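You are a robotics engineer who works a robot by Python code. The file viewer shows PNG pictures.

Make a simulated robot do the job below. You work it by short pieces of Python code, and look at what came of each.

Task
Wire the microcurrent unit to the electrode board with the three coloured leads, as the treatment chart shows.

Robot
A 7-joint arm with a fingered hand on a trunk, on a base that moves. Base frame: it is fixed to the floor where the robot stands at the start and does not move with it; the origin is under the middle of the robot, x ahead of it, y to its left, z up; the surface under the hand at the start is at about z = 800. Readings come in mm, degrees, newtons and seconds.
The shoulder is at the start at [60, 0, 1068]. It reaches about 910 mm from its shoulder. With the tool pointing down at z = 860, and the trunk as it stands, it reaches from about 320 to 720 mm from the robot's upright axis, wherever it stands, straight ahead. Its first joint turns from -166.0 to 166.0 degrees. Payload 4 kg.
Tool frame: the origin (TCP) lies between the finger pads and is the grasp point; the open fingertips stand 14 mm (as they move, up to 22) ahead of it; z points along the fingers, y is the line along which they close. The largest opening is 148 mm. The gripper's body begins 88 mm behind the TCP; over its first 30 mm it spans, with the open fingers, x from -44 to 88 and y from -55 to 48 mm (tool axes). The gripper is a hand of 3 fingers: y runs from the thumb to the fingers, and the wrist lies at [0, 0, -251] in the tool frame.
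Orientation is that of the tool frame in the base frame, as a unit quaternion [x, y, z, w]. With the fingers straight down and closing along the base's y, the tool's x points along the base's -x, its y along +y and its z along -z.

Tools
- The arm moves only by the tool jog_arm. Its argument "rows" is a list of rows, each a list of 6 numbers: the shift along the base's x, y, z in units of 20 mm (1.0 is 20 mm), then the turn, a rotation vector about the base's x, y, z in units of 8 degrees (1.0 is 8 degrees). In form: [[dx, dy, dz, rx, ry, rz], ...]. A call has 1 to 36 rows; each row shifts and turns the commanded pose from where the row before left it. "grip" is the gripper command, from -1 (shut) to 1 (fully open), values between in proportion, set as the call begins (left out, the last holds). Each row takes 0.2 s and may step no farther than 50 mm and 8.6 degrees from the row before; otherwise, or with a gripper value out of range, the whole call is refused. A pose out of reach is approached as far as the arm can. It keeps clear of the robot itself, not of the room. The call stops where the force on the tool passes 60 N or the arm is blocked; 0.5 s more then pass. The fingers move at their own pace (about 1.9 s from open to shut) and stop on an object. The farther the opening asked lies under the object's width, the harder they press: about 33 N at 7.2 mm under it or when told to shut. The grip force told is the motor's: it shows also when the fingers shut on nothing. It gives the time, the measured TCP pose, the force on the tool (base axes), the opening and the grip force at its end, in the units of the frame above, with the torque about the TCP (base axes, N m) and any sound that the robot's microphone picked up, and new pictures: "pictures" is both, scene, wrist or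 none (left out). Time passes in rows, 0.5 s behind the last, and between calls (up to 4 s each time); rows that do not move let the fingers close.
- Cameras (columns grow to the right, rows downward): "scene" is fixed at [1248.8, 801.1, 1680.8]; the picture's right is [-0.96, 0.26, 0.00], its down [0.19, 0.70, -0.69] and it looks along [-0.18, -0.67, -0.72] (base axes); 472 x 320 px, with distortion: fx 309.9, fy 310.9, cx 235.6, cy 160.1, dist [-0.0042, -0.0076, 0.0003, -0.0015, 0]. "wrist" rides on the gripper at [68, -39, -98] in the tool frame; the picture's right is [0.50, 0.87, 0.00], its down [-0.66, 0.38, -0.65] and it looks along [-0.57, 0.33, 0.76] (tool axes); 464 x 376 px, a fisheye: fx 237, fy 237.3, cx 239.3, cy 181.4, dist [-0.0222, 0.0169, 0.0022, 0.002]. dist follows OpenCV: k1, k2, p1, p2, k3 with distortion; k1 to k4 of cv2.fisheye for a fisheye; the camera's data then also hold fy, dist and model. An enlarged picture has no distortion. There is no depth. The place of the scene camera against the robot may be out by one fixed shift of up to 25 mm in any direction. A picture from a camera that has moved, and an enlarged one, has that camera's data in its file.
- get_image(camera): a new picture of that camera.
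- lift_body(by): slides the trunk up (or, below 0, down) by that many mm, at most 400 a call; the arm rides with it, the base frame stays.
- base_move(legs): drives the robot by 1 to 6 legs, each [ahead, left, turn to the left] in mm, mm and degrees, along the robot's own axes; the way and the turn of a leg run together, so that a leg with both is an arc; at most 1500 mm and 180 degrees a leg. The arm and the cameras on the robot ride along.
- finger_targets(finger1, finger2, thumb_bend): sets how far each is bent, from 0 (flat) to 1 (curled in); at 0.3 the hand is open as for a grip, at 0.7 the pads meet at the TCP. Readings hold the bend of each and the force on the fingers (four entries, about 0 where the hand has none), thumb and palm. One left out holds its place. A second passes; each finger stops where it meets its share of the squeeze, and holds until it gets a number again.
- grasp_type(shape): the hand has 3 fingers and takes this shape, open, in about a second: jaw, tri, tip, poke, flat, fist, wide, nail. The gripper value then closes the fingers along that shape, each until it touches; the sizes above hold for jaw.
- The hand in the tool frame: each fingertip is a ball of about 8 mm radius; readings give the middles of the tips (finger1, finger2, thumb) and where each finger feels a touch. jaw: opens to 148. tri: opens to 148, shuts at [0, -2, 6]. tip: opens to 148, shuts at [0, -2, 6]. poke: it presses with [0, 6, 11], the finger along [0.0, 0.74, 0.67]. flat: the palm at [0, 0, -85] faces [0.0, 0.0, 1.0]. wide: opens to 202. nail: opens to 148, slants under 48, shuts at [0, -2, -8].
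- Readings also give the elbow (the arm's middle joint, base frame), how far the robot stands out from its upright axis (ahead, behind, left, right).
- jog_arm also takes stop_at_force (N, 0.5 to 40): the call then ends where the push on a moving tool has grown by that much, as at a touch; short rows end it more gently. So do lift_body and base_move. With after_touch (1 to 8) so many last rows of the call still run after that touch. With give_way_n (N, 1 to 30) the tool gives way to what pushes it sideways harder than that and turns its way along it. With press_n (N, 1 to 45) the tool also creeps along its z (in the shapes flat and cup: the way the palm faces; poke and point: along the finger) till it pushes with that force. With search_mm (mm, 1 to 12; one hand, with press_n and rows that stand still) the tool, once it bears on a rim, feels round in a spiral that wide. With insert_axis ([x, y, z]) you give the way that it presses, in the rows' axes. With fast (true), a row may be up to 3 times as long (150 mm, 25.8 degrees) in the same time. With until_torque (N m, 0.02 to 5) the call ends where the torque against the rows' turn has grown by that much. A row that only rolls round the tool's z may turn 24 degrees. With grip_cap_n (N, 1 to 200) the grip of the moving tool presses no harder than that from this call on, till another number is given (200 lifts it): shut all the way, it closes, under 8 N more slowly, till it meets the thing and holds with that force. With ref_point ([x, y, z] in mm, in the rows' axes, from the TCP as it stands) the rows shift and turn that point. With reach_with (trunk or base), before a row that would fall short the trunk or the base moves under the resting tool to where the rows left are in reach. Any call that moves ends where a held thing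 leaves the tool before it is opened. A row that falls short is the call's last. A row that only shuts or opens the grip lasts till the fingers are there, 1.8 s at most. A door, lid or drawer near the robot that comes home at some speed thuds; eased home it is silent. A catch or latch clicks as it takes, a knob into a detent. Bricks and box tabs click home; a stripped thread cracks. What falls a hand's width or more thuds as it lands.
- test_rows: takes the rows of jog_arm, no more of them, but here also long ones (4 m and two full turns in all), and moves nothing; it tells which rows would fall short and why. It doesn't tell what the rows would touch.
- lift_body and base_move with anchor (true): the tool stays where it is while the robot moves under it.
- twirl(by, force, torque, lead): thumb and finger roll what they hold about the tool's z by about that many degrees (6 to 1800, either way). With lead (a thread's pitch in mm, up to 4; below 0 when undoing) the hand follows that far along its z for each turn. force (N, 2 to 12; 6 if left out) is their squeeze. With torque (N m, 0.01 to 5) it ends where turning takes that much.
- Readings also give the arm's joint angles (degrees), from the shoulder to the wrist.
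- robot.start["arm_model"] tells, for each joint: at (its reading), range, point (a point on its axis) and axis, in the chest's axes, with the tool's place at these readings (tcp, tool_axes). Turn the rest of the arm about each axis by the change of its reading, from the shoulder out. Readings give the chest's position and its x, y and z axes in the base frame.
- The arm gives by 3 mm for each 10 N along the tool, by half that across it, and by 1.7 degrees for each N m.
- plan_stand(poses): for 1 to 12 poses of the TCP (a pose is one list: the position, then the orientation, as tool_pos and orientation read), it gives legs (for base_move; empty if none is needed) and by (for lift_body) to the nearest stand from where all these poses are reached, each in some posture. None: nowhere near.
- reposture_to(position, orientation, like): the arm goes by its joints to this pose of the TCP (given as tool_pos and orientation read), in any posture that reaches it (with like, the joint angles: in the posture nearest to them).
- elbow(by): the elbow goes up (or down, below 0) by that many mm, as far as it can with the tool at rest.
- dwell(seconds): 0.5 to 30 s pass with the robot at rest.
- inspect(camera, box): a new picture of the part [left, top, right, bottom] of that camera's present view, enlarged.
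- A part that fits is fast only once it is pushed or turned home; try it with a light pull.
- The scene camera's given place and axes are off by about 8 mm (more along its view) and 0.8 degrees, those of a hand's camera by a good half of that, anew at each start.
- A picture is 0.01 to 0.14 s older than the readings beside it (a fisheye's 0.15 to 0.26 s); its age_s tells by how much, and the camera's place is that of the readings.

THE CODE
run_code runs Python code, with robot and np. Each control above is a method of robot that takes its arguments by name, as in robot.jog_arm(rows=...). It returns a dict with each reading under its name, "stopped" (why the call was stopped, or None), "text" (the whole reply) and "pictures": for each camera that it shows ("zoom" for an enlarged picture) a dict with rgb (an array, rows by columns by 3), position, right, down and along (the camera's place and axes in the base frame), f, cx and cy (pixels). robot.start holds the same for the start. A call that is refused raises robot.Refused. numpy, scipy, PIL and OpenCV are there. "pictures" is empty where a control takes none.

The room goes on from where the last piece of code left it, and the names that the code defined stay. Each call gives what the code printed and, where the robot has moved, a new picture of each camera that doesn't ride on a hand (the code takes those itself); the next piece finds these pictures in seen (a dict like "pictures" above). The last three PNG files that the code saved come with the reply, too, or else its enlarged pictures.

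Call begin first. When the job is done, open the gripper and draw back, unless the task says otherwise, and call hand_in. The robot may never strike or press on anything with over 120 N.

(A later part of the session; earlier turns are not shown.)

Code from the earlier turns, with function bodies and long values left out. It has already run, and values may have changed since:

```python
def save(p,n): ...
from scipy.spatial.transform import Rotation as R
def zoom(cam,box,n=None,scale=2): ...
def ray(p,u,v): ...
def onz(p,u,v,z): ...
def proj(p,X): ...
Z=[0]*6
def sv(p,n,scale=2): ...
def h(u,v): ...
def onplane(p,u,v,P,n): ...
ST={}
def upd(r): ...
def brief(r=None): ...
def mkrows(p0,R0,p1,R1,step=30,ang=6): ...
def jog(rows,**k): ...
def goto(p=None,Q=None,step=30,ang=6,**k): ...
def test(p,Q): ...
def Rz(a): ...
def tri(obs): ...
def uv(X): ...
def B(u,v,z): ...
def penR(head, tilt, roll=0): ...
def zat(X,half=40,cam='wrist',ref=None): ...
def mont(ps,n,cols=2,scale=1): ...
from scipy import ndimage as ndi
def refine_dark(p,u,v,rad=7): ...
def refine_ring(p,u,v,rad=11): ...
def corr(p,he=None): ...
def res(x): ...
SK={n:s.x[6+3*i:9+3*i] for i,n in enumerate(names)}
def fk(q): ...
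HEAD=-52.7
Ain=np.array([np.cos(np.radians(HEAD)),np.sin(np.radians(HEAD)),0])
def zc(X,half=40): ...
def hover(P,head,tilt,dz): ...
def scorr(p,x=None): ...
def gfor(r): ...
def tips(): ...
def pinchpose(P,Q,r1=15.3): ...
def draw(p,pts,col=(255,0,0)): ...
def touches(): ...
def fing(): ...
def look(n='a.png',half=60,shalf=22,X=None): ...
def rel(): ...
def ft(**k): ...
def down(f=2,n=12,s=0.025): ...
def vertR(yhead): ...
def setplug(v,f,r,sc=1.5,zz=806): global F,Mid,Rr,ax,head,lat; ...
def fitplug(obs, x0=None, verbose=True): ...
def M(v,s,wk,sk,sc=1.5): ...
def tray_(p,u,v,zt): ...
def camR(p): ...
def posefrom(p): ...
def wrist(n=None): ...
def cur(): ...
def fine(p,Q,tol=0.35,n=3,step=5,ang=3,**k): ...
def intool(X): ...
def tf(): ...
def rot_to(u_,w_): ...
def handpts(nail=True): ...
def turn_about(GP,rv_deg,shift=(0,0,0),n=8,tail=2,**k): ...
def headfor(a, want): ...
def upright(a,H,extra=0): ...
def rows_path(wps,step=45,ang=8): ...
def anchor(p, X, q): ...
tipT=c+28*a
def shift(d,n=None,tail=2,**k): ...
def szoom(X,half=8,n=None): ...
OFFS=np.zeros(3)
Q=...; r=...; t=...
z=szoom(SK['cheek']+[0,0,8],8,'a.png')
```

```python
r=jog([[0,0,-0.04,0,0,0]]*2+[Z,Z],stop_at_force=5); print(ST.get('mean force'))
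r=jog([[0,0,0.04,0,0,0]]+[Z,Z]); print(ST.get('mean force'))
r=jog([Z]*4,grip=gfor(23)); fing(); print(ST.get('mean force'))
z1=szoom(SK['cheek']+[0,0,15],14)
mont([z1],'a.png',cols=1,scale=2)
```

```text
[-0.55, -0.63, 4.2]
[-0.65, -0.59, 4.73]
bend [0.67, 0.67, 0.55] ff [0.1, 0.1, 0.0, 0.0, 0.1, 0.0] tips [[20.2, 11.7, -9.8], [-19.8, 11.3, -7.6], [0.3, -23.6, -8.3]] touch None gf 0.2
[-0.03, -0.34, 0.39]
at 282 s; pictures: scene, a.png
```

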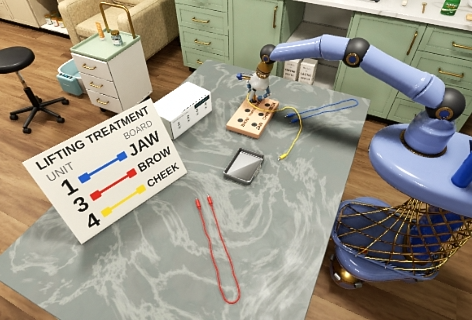

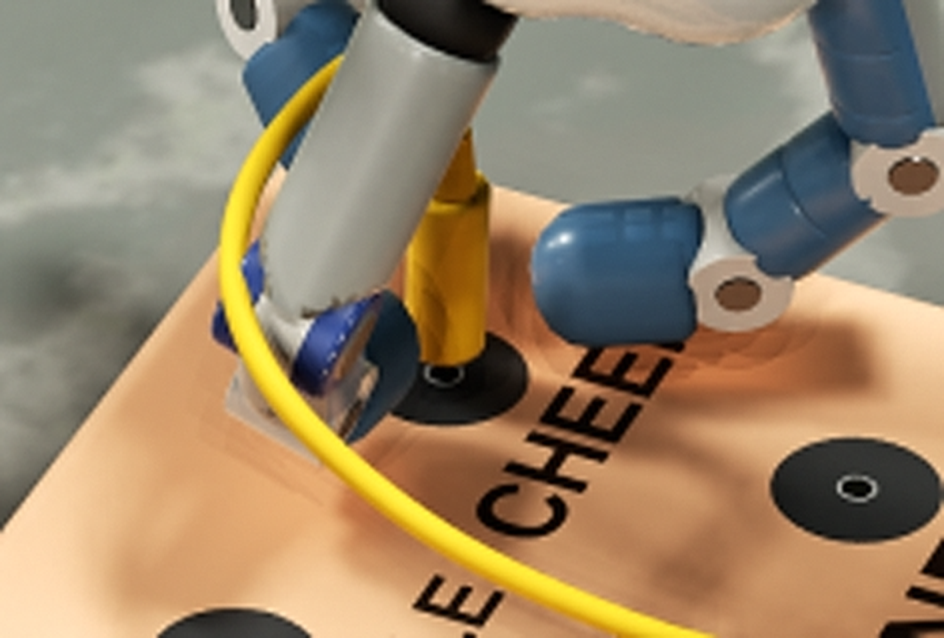

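```python
t,Q=cur()
Qa=penR(-50,15,240)
top=SK['cheek']+[0,0,65]
print(np.degrees((Qa*Q.inv()).magnitude()))
goto(t+[0,0,12],None,step=4)
goto(SK['cheek']+[0,0,45],penR(-50,15,180),step=4,ang=6)
goto(top,penR(-50,15,120),step=4,ang=6); print(ST['joint angles'])
goto(top,penR(-48,15,60),step=4,ang=6); print(ST['joint angles'])
upd(robot.grasp_type(shape='jaw'))
v=zc(SK['cheek']+[0,0,20],80); z1=szoom(SK['cheek']+[0,0,35],30); mont([v,z1],'a.png',scale=1.5)
```

```text
24.053486270357933
[11.4, 62.6, 21.5, 45.5, -24.0, 60.0, -44.3]
[14.8, 64.2, 30.7, 45.0, -32.5, 61.8, -104.0]
at 294 s; pictures: scene, a.png
```

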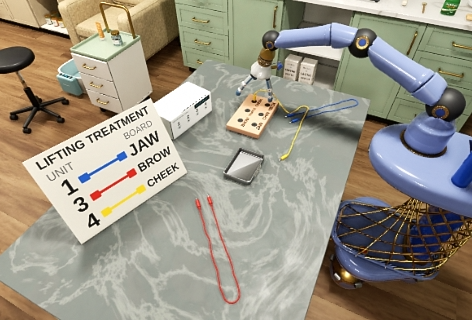

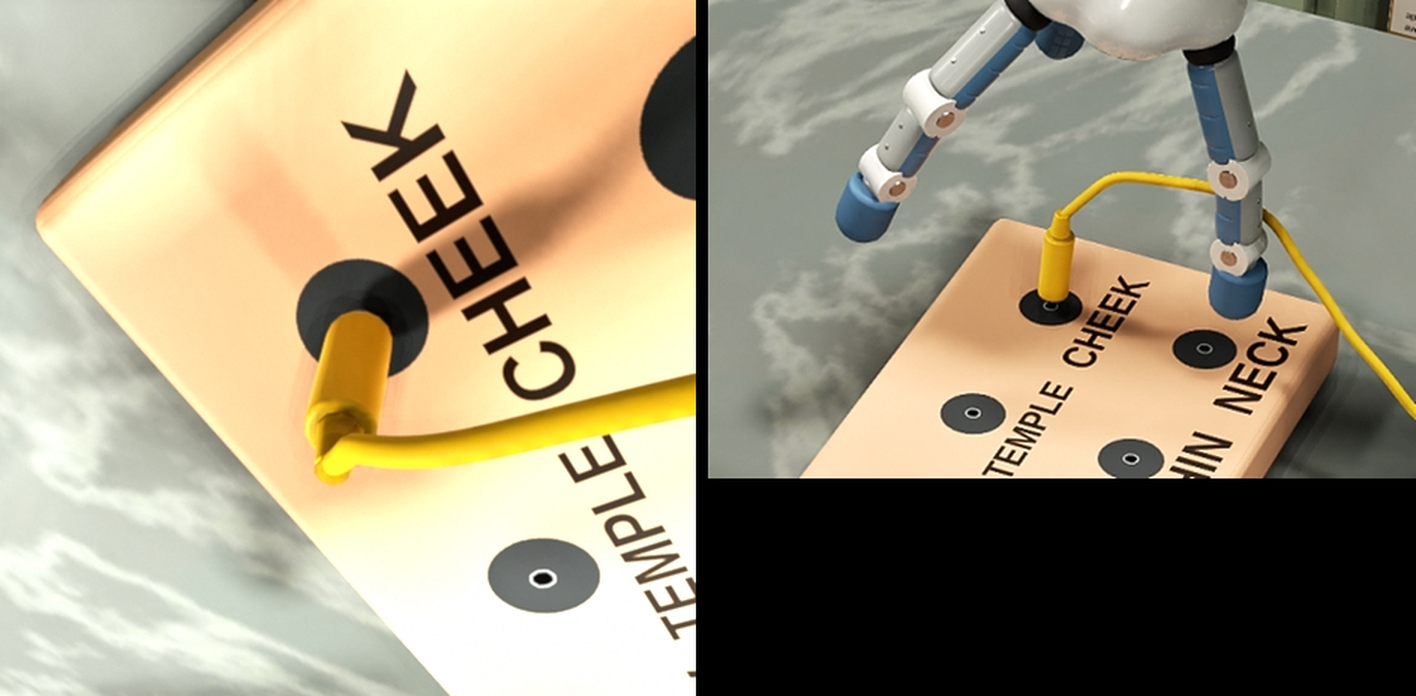

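```python
def findring(p,X,rad=14,search=25):
    u,v=proj(p,X); g=np.asarray(p['rgb']).astype(float).mean(2)
    yy,xx=np.mgrid[:g.shape[0],:g.shape[1]]; m=(xx-u)**2+(yy-v)**2<=search**2
    bg=np.median(g[m]); b=(g>bg+0.4*(g[m].max()-bg))&m
    lab,n=ndi.label(b); k=np.argmax(np.bincount(lab.ravel())[1:])+1; b=ndi.binary_fill_holes(lab==k)
    return xx[b].mean(),yy[b].mean()
rec=[]; cmd=np.zeros(3)
for d in [(0,0,0),(3,0,0),(-3,0,0),(0,3,0),(0,-3,0),(0,0,3),(0,0,-3),(1,0,0),(-1,0,0)]:
    shift(d,n=2,tail=2); cmd+=d
    v=zc(SK['temple'],45); q=findring(v,SK['temple'],search=22)
    e=onz(v,*q,SK['temple'][2])-SK['temple']
    o,dd=ray(v,*q); camxy=(SK['temple']-dd*(SK['temple'][2]-rec[0][3] if rec else SK['temple'][2]-o[2])/dd[2]+dd*cmd[2]/dd[2])
    rec.append((cur()[0]-cmd,np.array(ST['tool_pos'])-cmd,e,rec[0][3] if rec else o[2],camxy-cmd))
    print(d,rec[-1][0],rec[-1][1],'img err',e[:2],'cam from image',rec[-1][4][:2])
```

```text
(0, 0, 0) [ 844.05 -294.43  894.85] [ 845.1 -295.1  893.9] img err [-0.51  1.1 ] cam from image [ 753.39 -292.7 ]
(3, 0, 0) [ 845.02 -293.58  894.82] [ 845.8 -294.5  896.1] img err [-0.02  1.81] cam from image [ 753.89 -292.77]
(-3, 0, 0) [ 845.51 -294.83  893.39] [ 846.5 -295.6  895.7] img err [-0.86  0.87] cam from image [ 754.06 -293.56]
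(0, 3, 0) [ 845.77 -292.81  894.04] [ 845.6 -295.   894.5] img err [0.8  1.83] cam from image [ 753.38 -292.33]
(0, -3, 0) [ 845.09 -294.01  894.88] [ 845.4 -295.4  894.3] img err [0.39 1.51] cam from image [ 753.68 -293.06]
(0, 0, 3) [ 845.84 -294.26  894.23] [ 846.4 -294.   894.3] img err [0.61 1.51] cam from image [ 753.68 -293.29]
(0, 0, -3) [ 845.91 -295.22  894.31] [ 845.7 -293.8  895. ] img err [0.71 1.22] cam from image [ 753.58 -293.71]
(1, 0, 0) [ 845.2  -294.93  894.58] [ 846.2 -294.2  895.2] img err [0.63 1.31] cam from image [ 753.45 -293.55]
(-1, 0, 0) [ 846.01 -295.57  893.9 ] [ 846.3 -293.6  895.2] img err [0.18 0.72] cam from image [ 753.82 -293.96]
at 304 s; pictures: scene, 521_zoom.png, 524_zoom.png, 527_zoom.png
```

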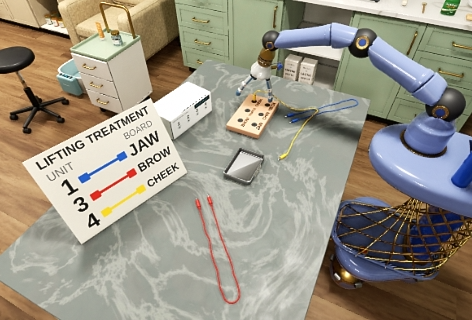

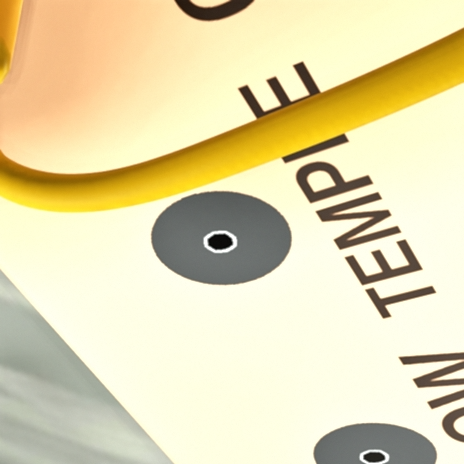

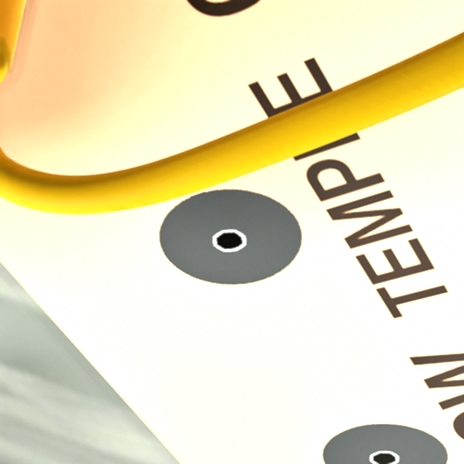

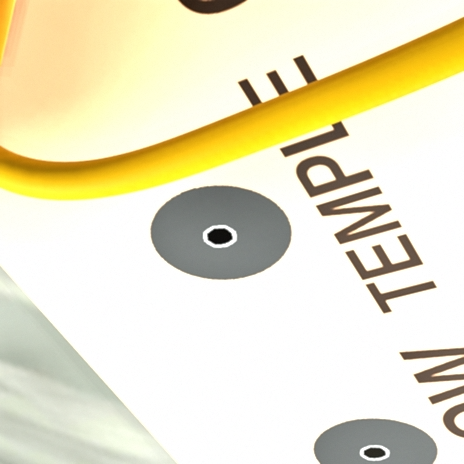

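```python
def cur():
    if 'pp' not in ST: wrist()
    t,Q=ST['pp']; Q2=R.from_quat(ST['orientation'])
    return 0.6*t+0.4*np.array(ST['tool_pos']),Q*R.from_rotvec(0.4*(Q.inv()*Q2).as_rotvec())
Qg=penR(-46,13,60)
Gw=SK['cheek']+[0,1.0,23]
pg=Gw-Qg.apply([0,0,6])
goto(pg+[0,0,45],Qg,step=5,grip=gfor(28)); jog([Z]*3)
goto(pg,Qg,step=4,stop_at_force=4); jog([Z]*2); print(cur()[0]-pg,ST['mean force']); fing()
v=zc(Gw,60); z1=szoom(Gw,18); mont([draw(v,[Gw,SK['cheek']]),z1],'a.png',scale=1.5)
```

```text
[ 1.19 -1.01 -0.79] [0.44, -0.4, 0.17]
bend [0.59, 0.59, 0.59] ff [0.1, 0.1, 0.0, 0.1, 0.0, 0.0] tips [[24.2, 14.3, 6.0], [-23.7, 14.1, 5.7], [-0.1, -27.2, 5.8]] touch None gf 0.0
at 311 s; pictures: scene, a.png
```

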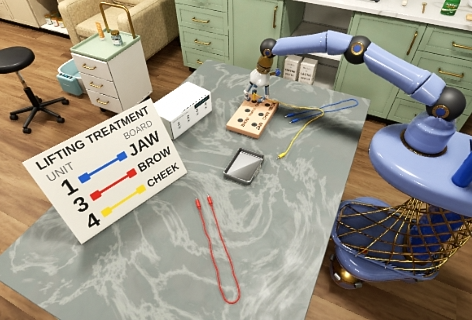

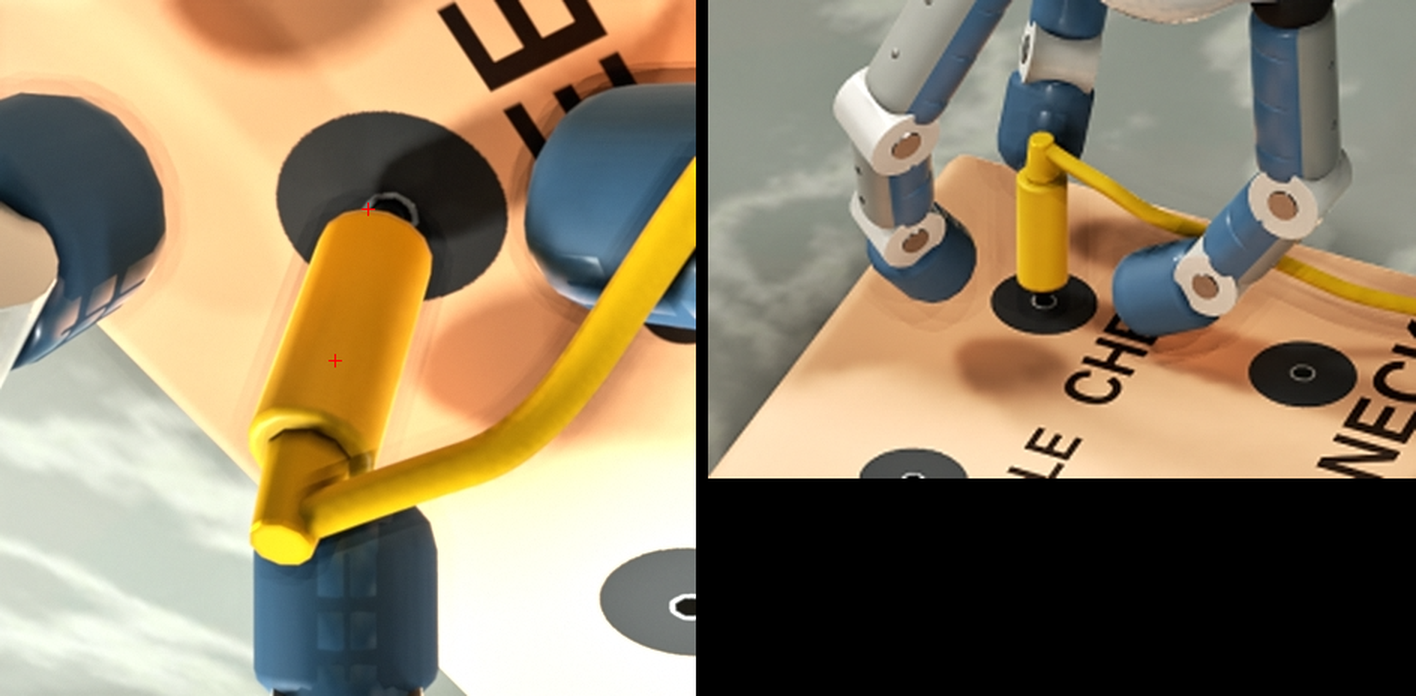

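```python
shift([0,0,3])
r=jog([Z]*8,grip=-1,grip_cap_n=10); print(ST['mean force'],ST['grip_width']); fing()
v=zc(Gw,60); z1=szoom(Gw,18); mont([v,z1],'a.png',scale=1.5)
```

```text
[-0.49, 0.24, 0.05] 6.6
bend [0.68, 0.67, 0.68] ff [6.7, 7.2, 0.0, 0.0, 7.3, 0.1] tips [[9.6, 6.4, 6.0], [-11.2, 6.8, 5.5], [0.3, -11.7, 6.3]] touch [[5.6, 3.3, 7.8], [-7.6, 3.2, 4.7], [-0.5, -5.1, 5.3]] gf 6.7
at 314 s; pictures: scene, a.png
```

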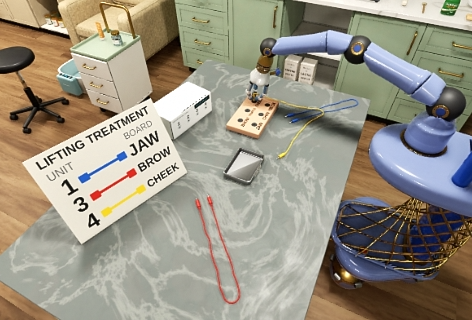

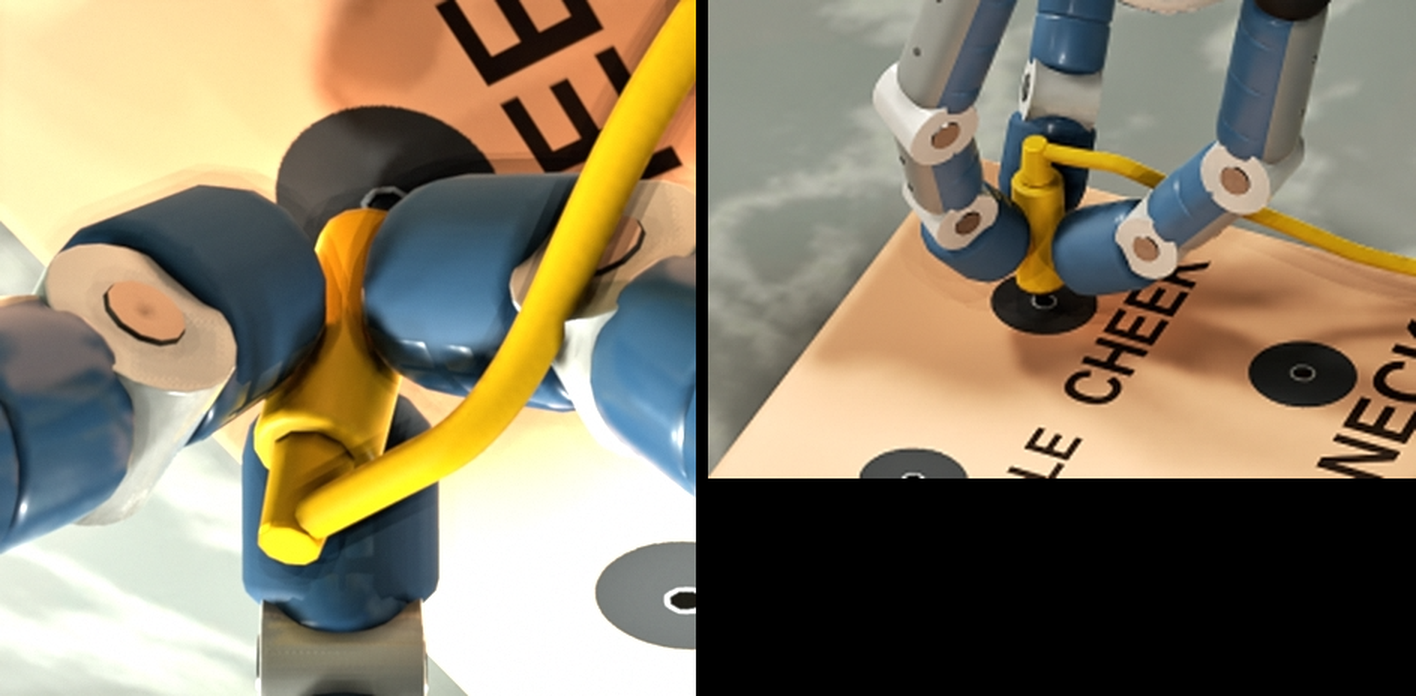

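```python
jog([Z]*3,grip=gfor(20)); shift([0,0,5])
r=jog([Z]*6,grip=-1,grip_cap_n=14); print(ST['mean force'],ST['grip_width']); fing()
v=zc(Gw,60); z1=szoom(Gw,18); mont([v,z1],'a.png',scale=1.5)
for i in range(3):
    shift([0,0,4],stop_at_force=9); print(ST.get('mean force'),ST['contact_force'])
shift([0,0,15],n=4); fing()
v=zc(Gw+[0,0,25],60); z1=szoom(Gw+[0,0,15],18); mont([v,z1],'b.png',scale=1.5)
```

```text
[-0.32, 0.29, 0.27] 6.7
bend [0.68, 0.67, 0.68] ff [8.9, 9.8, 0.0, 0.0, 9.9, 0.0] tips [[9.9, 5.7, 6.4], [-11.1, 6.3, 6.2], [0.4, -10.2, 5.9]] touch [[5.2, 4.3, 7.8], [-5.3, 3.8, 5.8], [-0.2, -4.5, 5.5]] gf 10.3
[-0.69, 0.43, -0.41] [-0.6, -0.3, -0.1]
[0.17, -0.26, -0.37] [0.2, -0.4, 0.4]
[-0.09, 0.1, -0.15] [-0.1, 0.1, 0.5]
bend [0.69, 0.68, 0.68] ff [8.8, 10.6, 0.0, 0.0, 10.2, 0.0] tips [[9.0, 5.7, 6.3], [-10.0, 6.9, 6.4], [-0.3, -10.2, 6.4]] touch [[4.3, 4.0, 6.6], [-6.0, 3.7, 6.2], [-0.6, -4.2, 5.5]] gf 10.1
at 323 s; pictures: scene, a.png, b.png
```

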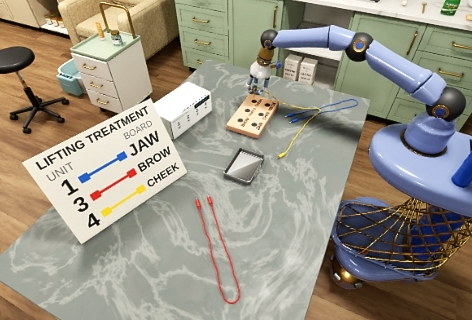

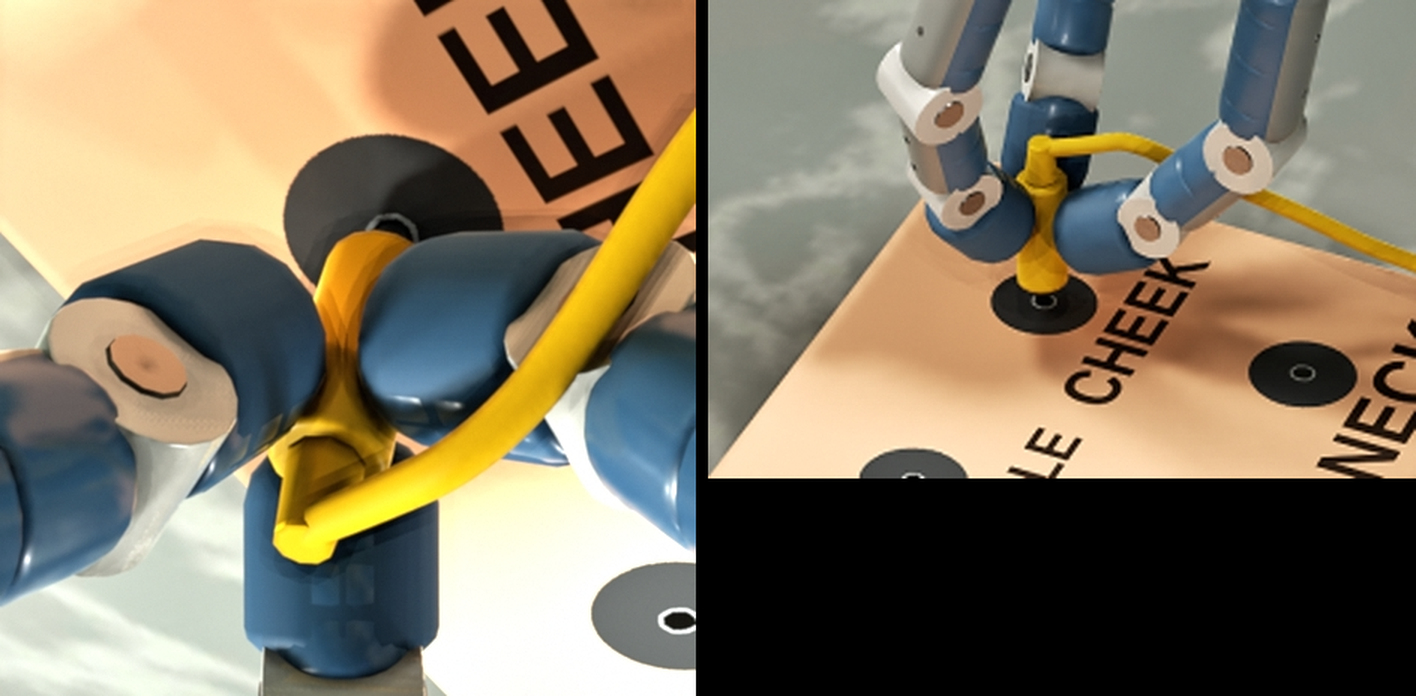

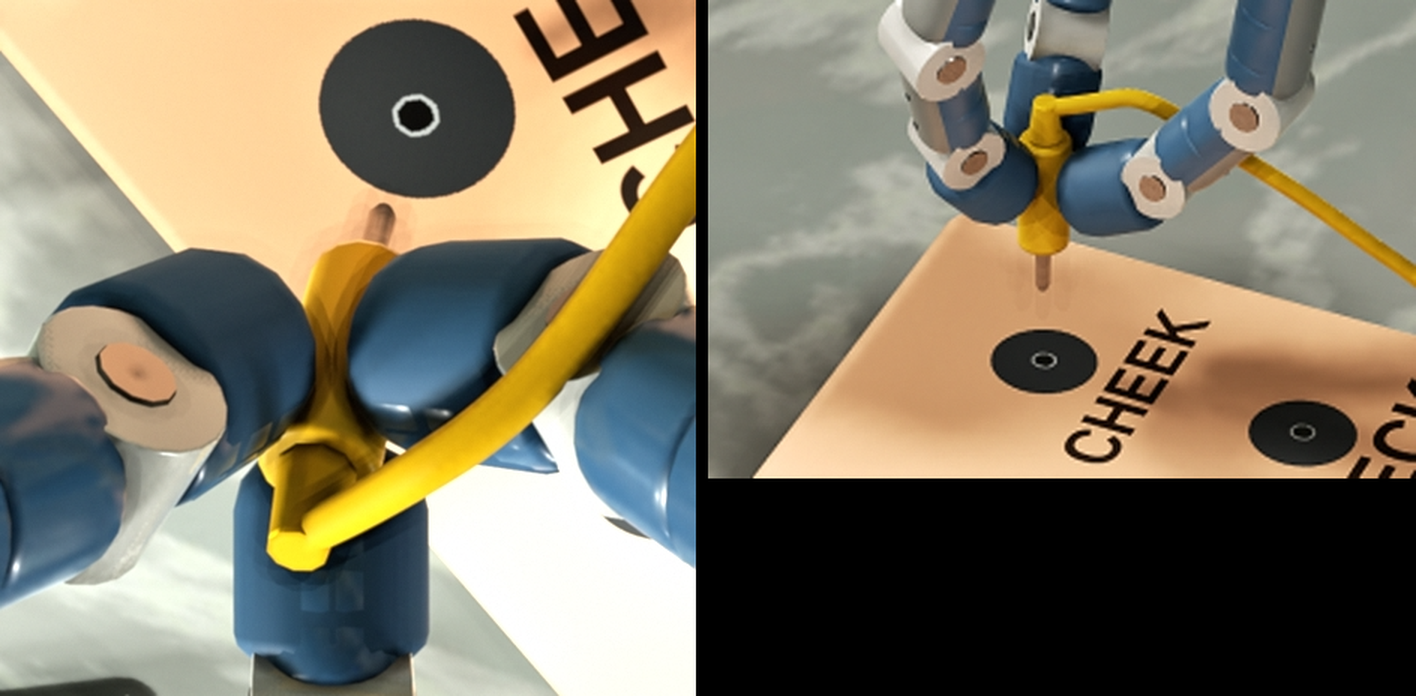

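```python
z1a,e=anchor(z1,SK['cheek'],((1044-708)/1.5,360/1.5)); va,e2=anchor(v,SK['cheek'],(415/1.5,115/1.5)); print(e,e2)
obsW=dict(tip=(386,207),rear=(322,462),rel=(298,550)); obsS=dict(tip=(1042,289),front=(1043,242),rear=(1045,140),rel=(1045,103))
c,a=fitplug(M(va,z1a,obsW,obsS),x0=([2,1,10],[0.2,0.1,1])); print(c+28*a,cur()[1].apply(a),'az',np.degrees(np.arctan2(a[1],a[0])))
c,a=fitplug(M(v,z1,obsW,obsS),x0=([2,1,10],[0.2,0.1,1])); print(c+28*a,cur()[1].apply(a))
goto(B(770,340,930),None,step=12)
r=upd(robot.base_move(legs=[[0,165,0]])); print(uv(np.r_[ST['robot x, y, heading'][:2],0]),ST['robot x, y, heading'])
goto(B(770,505,930),penR(-48,15,150),step=10,ang=6)
goto(B(780,505,930),penR(-50,20,240),step=10,ang=6); fing(); print(ST['joint angles'])
goto(B(880,505,915),penR(HEAD,70,240),step=10,ang=4); fing(); print(ST['joint angles'],ST['elbow'])
wrist('a.png')
```

```text
[ 0.69 -0.26  0.03] [ 0.34 -2.28  0.14]
centre [ 1.12  1.02 16.34] axis [0.21 0.09 0.97] angle to z 13.2 res [-0.  -0.1 -0.2  0.5  0.2 -0.3  0.   0.3  0.  -0.   0.  -0.1  0.1 -0.1  0. ]
[ 7.06  3.44 43.6 ] [-0.02 -0.02 -1.  ] az 22.13933496219894
centre [ 2.28  2.8  15.43] axis [0.21 0.09 0.97] angle to z 13.0 res [-0.2 -0.  -0.3  0.6  0.  -0.2  0.2  0.5  0.2  0.2  0.3  0.2  0.4  0.1  0. ]
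[ 8.1   5.23 42.71] [-0.02 -0.02 -1.  ]
[ 77.62 541.87   0.  ] [412.2, 360.2, -40.9]
bend [0.69, 0.68, 0.68] ff [8.7, 10.5, 0.1, 0.0, 9.8, 0.0] tips [[9.0, 5.7, 6.3], [-10.1, 7.5, 5.7], [-0.3, -10.2, 6.4]] touch [[5.2, 3.2, 7.0], [-6.1, 4.3, 5.9], [-0.5, -5.0, 5.2]] gf 9.9
[-2.4, 43.2, -7.8, 75.4, 4.5, 41.6, 64.1]
bend [0.69, 0.67, 0.69] ff [9.2, 10.7, 0.1, 0.1, 9.9, 0.0] tips [[10.6, 5.5, 5.4], [-10.1, 7.5, 5.7], [-0.3, -10.2, 6.4]] touch [[5.3, 3.1, 5.7], [-6.5, 4.3, 6.0], [0.5, -4.6, 5.9]] gf 9.3
[-18.8, 56.6, -25.7, 90.1, 13.0, -29.8, 74.5] [728.3, 197.5, 1228.0]
at 341 s; pictures: scene, a.png
```

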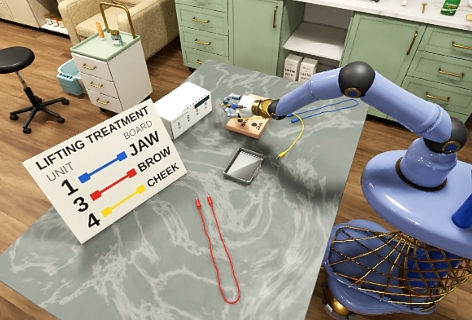

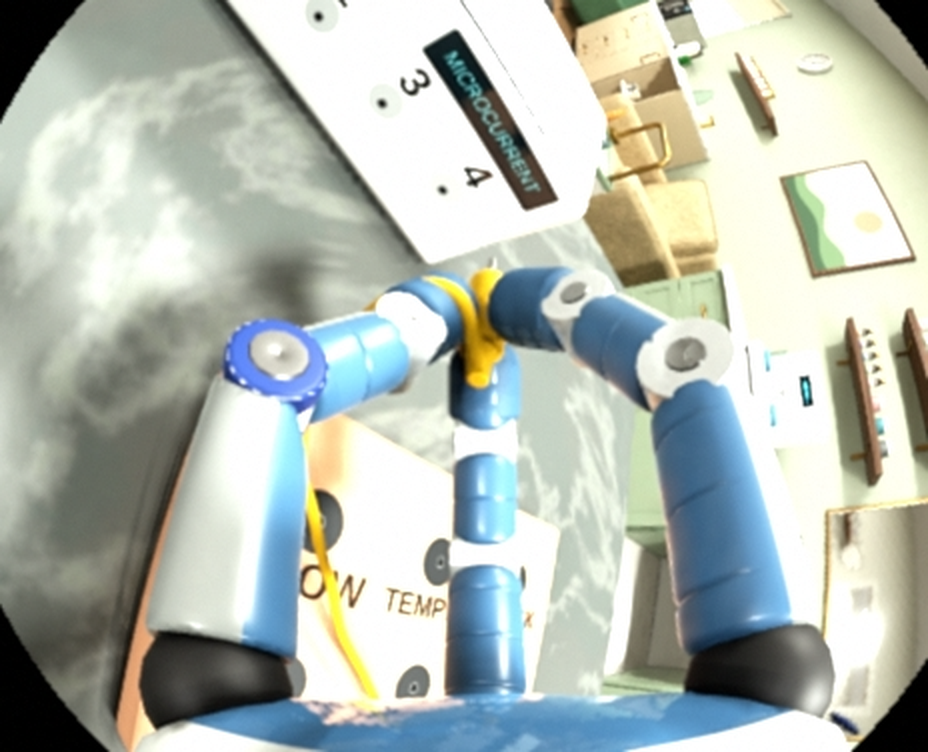

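```python
def unitR(a,down=1.5,roll=0):
    want=np.cos(np.radians(down))*Ain+np.array([0,0,-np.sin(np.radians(down))])
    Q=penR(HEAD,77,240+roll); return rot_to(Q.apply(a),want)*Q
tipT=np.array([7.5,4.3,43.2]); Qu=unitR(a)
pu=SK['s4']-25*Ain-Qu.apply(tipT); print(uv(pu),uv(pu+Qu.apply([0,0,-251])),Qu.apply([0,0,1]))
print(robot.test_rows(rows=rows_path([(pu+[0,0,30],Qu),(pu,Qu),(pu+45*Ain,Qu)]))['text'])
goto(pu+[0,0,30],Qu,step=8,ang=3); goto(pu,Qu,step=4,stop_at_force=5); jog([Z,Z]); print(ST['joint angles'],ST['elbow'],ST['mean force'],cur()[0]-pu)
t,Q=cur(); v=zc(t+Q.apply(tipT),60); z1=szoom(t+Q.apply(tipT),25); mont([draw(v,[SK['s4'],t+Q.apply(tipT)]),draw(z1,[SK['s4'],t+Q.apply(tipT)])],'a.png',scale=1.5)
```

```text
[930.99 498.5  851.12] [694.79 555.96 913.64] [ 0.56 -0.79 -0.25]
every row is in reach
fingertips at the last pose, as now bent (base frame): [[1064.0, -271.0, 862.0], [1052.0, -275.0, 846.0], [1068.0, -263.0, 847.0]]
[-18.1, 74.6, -28.9, 71.1, 25.8, -31.6, 71.2] [758.4, 175.3, 1129.4] [0.03, -0.36, 1.35] [ 0.35 -0.02  0.85]
at 348 s; pictures: scene, a.png
```

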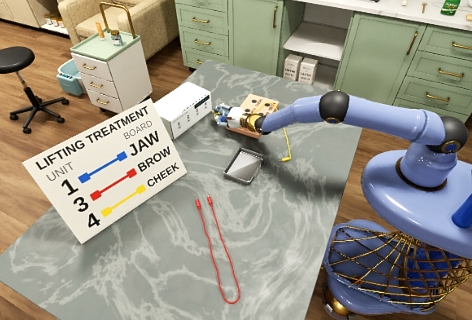

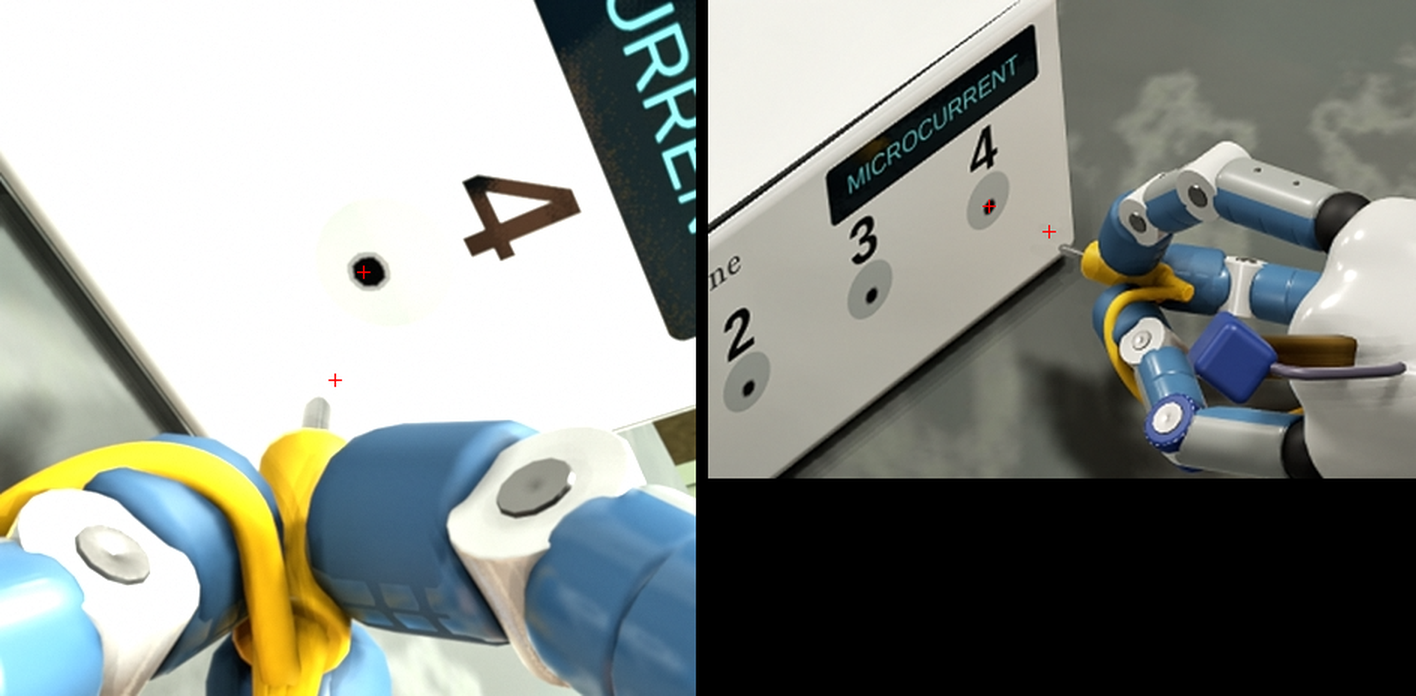

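```python
va,e2=anchor(v,SK['s4'],(369/1.5,271/1.5)); za,e=anchor(z1,SK['s4'],((990-708)/1.5,207/1.5)); print(e,e2)
c,a=fitplug(M(va,za,dict(tip=(319,400),rear=(292,634)),dict(tip=(1061,248),front=(1091,260),rel=(1189,293))),x0=(c,a))
t,Q=cur(); Lat=np.cross([0,0,1],Ain)
def ufr(d): return np.array([d@Ain,d@Lat,d[2]])
tipT=c+28*a; print(tipT,ufr(Q.apply(a)),ufr(t+Q.apply(tipT)-SK['s4']))
print(ufr(tri([(va,(319/1.5,400/1.5)),(za,((1061-708)/1.5,248/1.5))])[0]-SK['s4']))
```

```text
[ 0.38 -0.46  0.54] [ 0.19  0.34 -0.75]
centre [ 4.51 -0.12  8.93] axis [0.08 0.05 1.  ] angle to z 5.3 res [-0.1 -0.2 -0.3  0.1  0.1 -0.1  0.5 -0.2 -0.3 -0.5  0. ]
[ 6.71  1.25 36.81] [ 0.99 -0.04 -0.16] [-31.45   2.52   0.2 ]
[-30.91   2.23  -0.28]
at 348 s; pictures: none, as the robot has not moved
```

```python
def U3(d): return d[0]*Ain+d[1]*Lat+np.array([0,0,d[2]])
shift(U3([0,0,3])); print(ST['mean force'])
shift(U3([26,-2.3,0]),stop_at_force=5); print(ST.get('mean force'))
shift(U3([0,0,-3]),stop_at_force=5); print(ST.get('mean force'))
def uview(s_,n='a.png',wh=45,sh=16):
    v=zc(SK[s_]-8*Ain,wh); z1=szoom(SK[s_]-15*Ain,sh); mont([v,z1],n,scale=1.5); return v,z1
v,z1=uview('s4'); szoom(B(880,510,850),45,'b.png')
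```

```text
[0.08, 0.21, -0.26]
[0.48, 0.0, 0.36]
[-0.13, -0.09, 0.99]
at 354 s; pictures: scene, a.png, b.png
```

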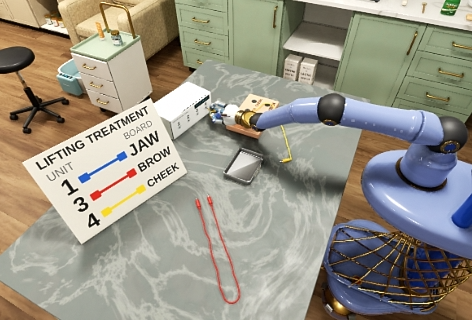

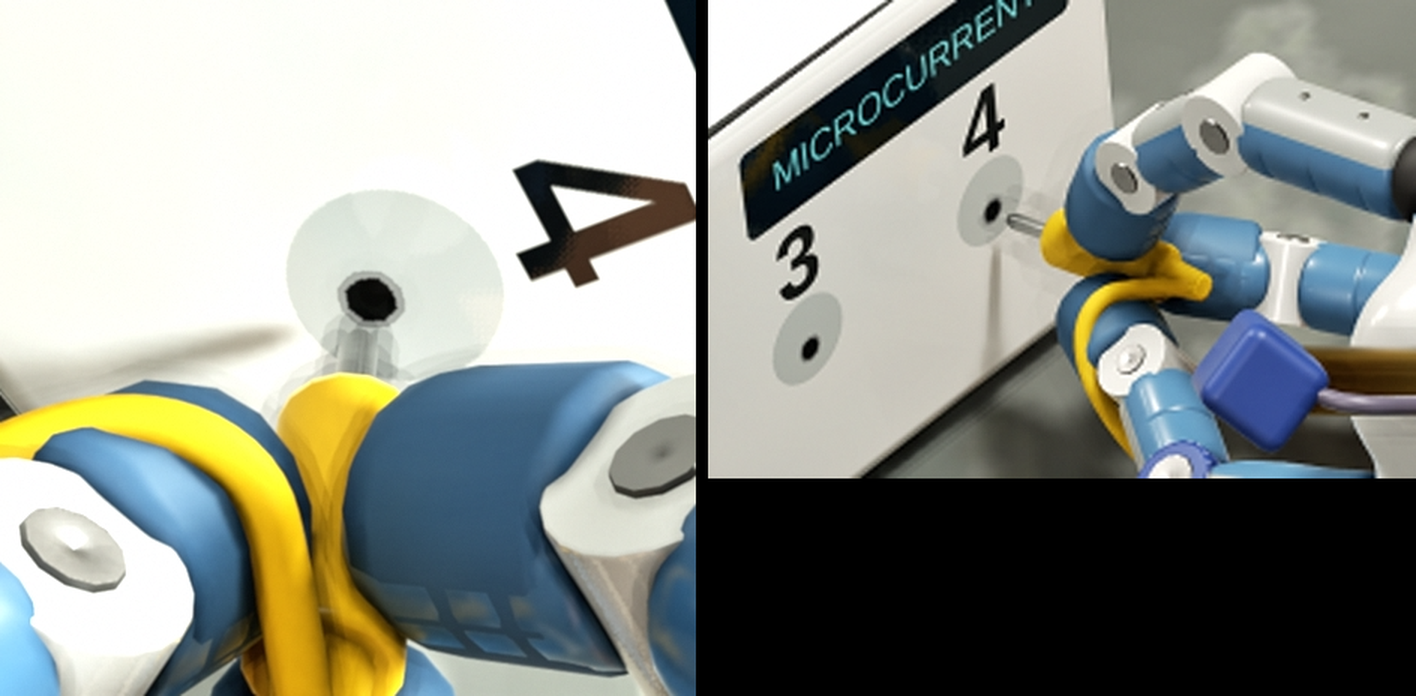

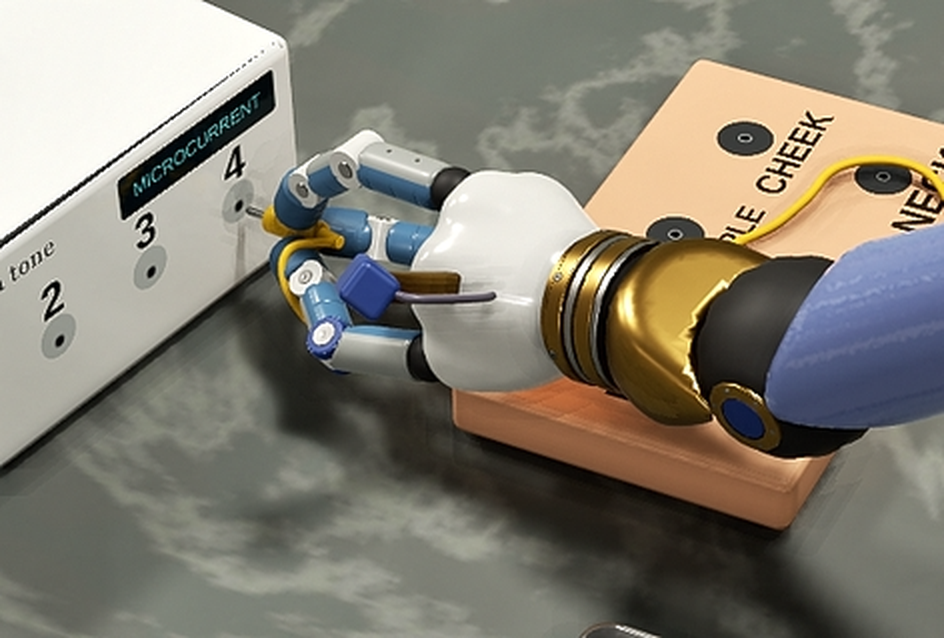

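```python
def tiperr(s_,v,z,sw,ss,tw,ts):
    f=lambda q:(q[0]/1.5,q[1]/1.5); g=lambda q:((q[0]-708)/1.5,q[1]/1.5)
    va,_=anchor(v,SK[s_],f(sw)); za,_=anchor(z,SK[s_],g(ss))
    X,e=tri([(va,f(tw)),(za,g(ts))]); return X-SK[s_],e
d,e=tiperr('s4',v,z1,(371,299),(992,210),(360,329),(1010,218)); print(ufr(d),e)
```

```text
[-5.11  0.46  0.4 ] [0.1, 0.1]
at 354 s; pictures: none, as the robot has not moved
```

```python
shift(U3([3,-0.45,-0.2]),stop_at_force=5); print(ufr(np.array(ST['mean force'])))
for i in range(2):
    r=shift(U3([3,0,-0.3]),n=3,stop_at_force=5); print(ufr(np.array(ST.get('mean force',ST['contact_force'])))); fing()
    if r['stopped']: break
v,z1=uview('s4')
```

```text
[-0.21  0.27  1.  ]
[-1.07  1.35  1.69]
bend [0.69, 0.67, 0.68] ff [12.7, 12.8, 0.0, 0.1, 13.7, 1.0] tips [[9.8, 5.5, 5.2], [-10.1, 7.5, 5.7], [-0.3, -10.2, 6.4]] touch [[4.8, 3.0, 6.3], [-5.9, 3.5, 5.8], [0.9, -4.4, 5.6]] gf 13.8
[-3.59  0.31  2.5 ]
bend [0.69, 0.68, 0.68] ff [13.7, 13.5, 0.0, 0.0, 14.2, 2.0] tips [[9.8, 5.5, 5.2], [-10.1, 7.5, 5.7], [-0.3, -10.2, 6.4]] touch [[4.4, 3.9, 6.1], [-6.1, 4.0, 5.8], [0.2, -4.3, 4.4]] gf 14.3
at 358 s; pictures: scene, a.png
```

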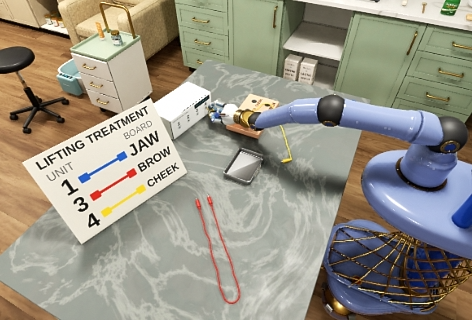

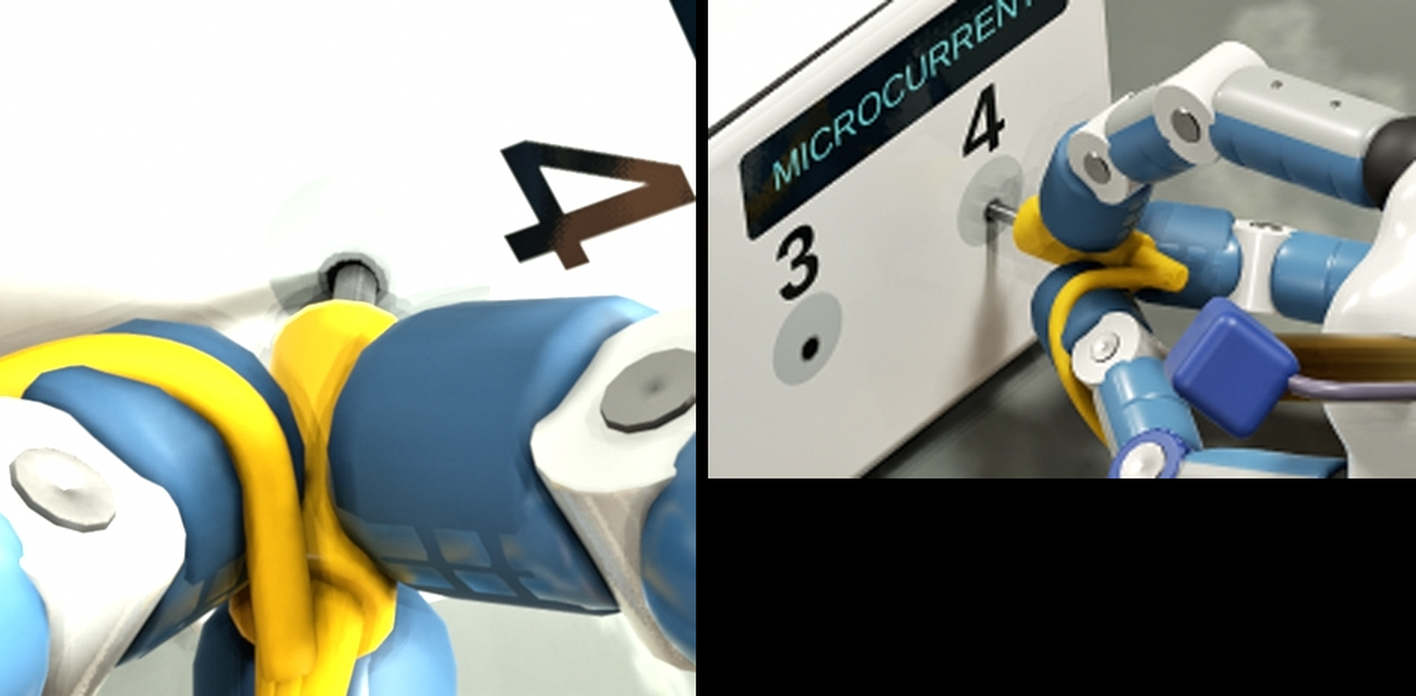

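```python
def uf(): return ufr(np.array(ST.get('mean force',ST['contact_force'])))
for i in range(2):
    turn_about(np.array([0,0,-50.]),2.0*Lat,shift=U3([1,0,0]),n=3); print(uf(),ST['moment'],ST['finger forces'])
v,z1=uview('s4','a.png')
for i in range(2):
    r=shift(U3([2.5,0,0]),n=3,stop_at_force=8); print(uf(),ST['finger forces'],[l for l in r['text'].split('\n') if 'sound' in l or 'click' in l])
    if r['stopped']: break
v,z1=uview('s4','b.png')
```

```text
[-3.26  0.64  2.55] [-0.07, -0.03, 0.05] [15.8, 13.5, 0.0, 0.0, 14.3, 0.2]
[-4.27  0.42  3.75] [-0.14, -0.09, 0.04] [18.2, 13.2, 0.1, 0.0, 14.0, 0.1]
[-4.12  1.24  3.19] [17.4, 13.2, 0.1, 0.0, 14.3, 0.0] []
[-7.72  0.63  3.3 ] [18.0, 13.5, 0.0, 0.0, 14.6, 0.0] []
at 362 s; pictures: scene, a.png, b.png
```

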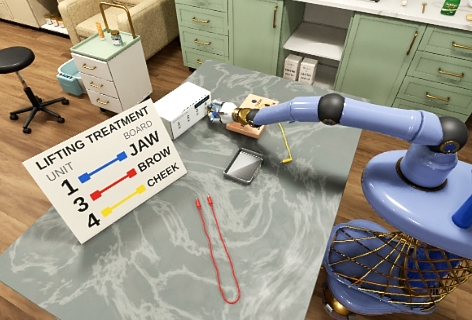

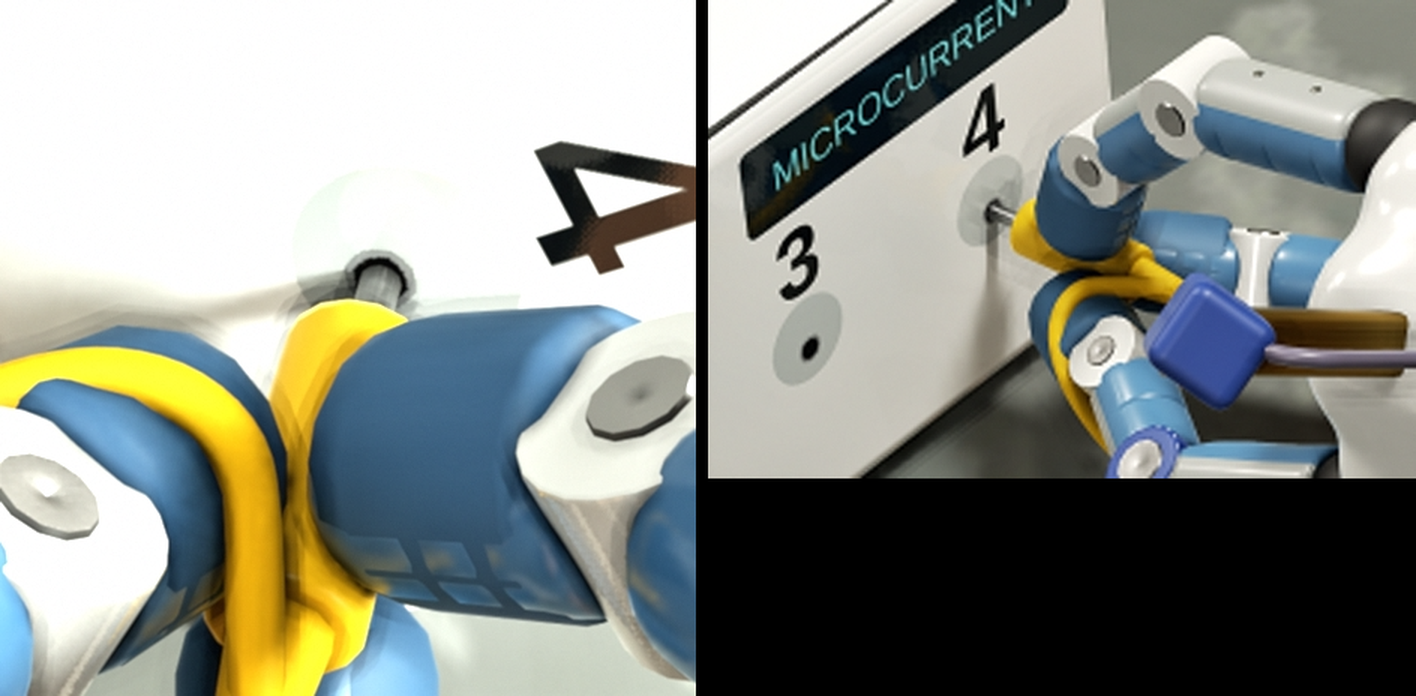

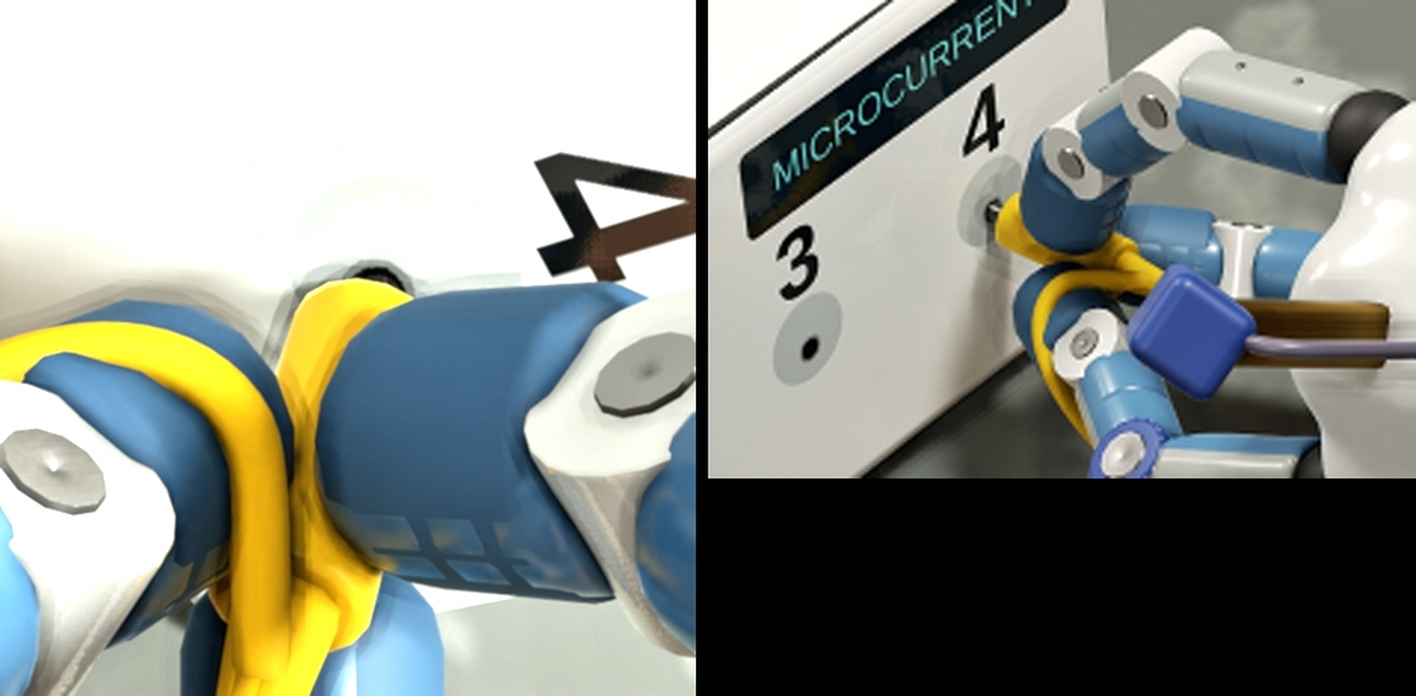

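```python
def extra(r):
    known=('time','tool_pos','orientation','contact_force','mean force','moment','grip_','shape','bend','finger','touch','joint','elbow','trunk','robot x','stands','chest')
    return [l for l in r['text'].split('\n') if not l.startswith(known)]
for i in range(4):
    r=shift(U3([2,0,0]),n=2,stop_at_force=10); print(uf(),ST['finger forces'],ufr(cur()[0]-SK['s4']),extra(r))
    if r['stopped'] or uf()[0]<-15: break
v,z1=uview('s4','b.png')
```

```text
[-10.38   1.18   3.95] [18.6, 13.6, 0.0, 0.0, 15.4, 0.1] [-27.99   0.05   1.51] []
[-9.41  1.21  4.08] [18.5, 13.8, 0.0, 0.0, 15.3, 0.1] [-25.79  -0.7    0.2 ] []
[-9.57  0.93  4.23] [18.9, 13.7, 0.1, 0.0, 15.0, 0.1] [-24.78  -0.24   0.51] ['heard: snap']
[-13.76   1.32   5.48] [19.8, 13.9, 0.0, 0.0, 15.6, 0.0] [-23.87   0.6    1.07] []
at 366 s; pictures: scene, b.png
```

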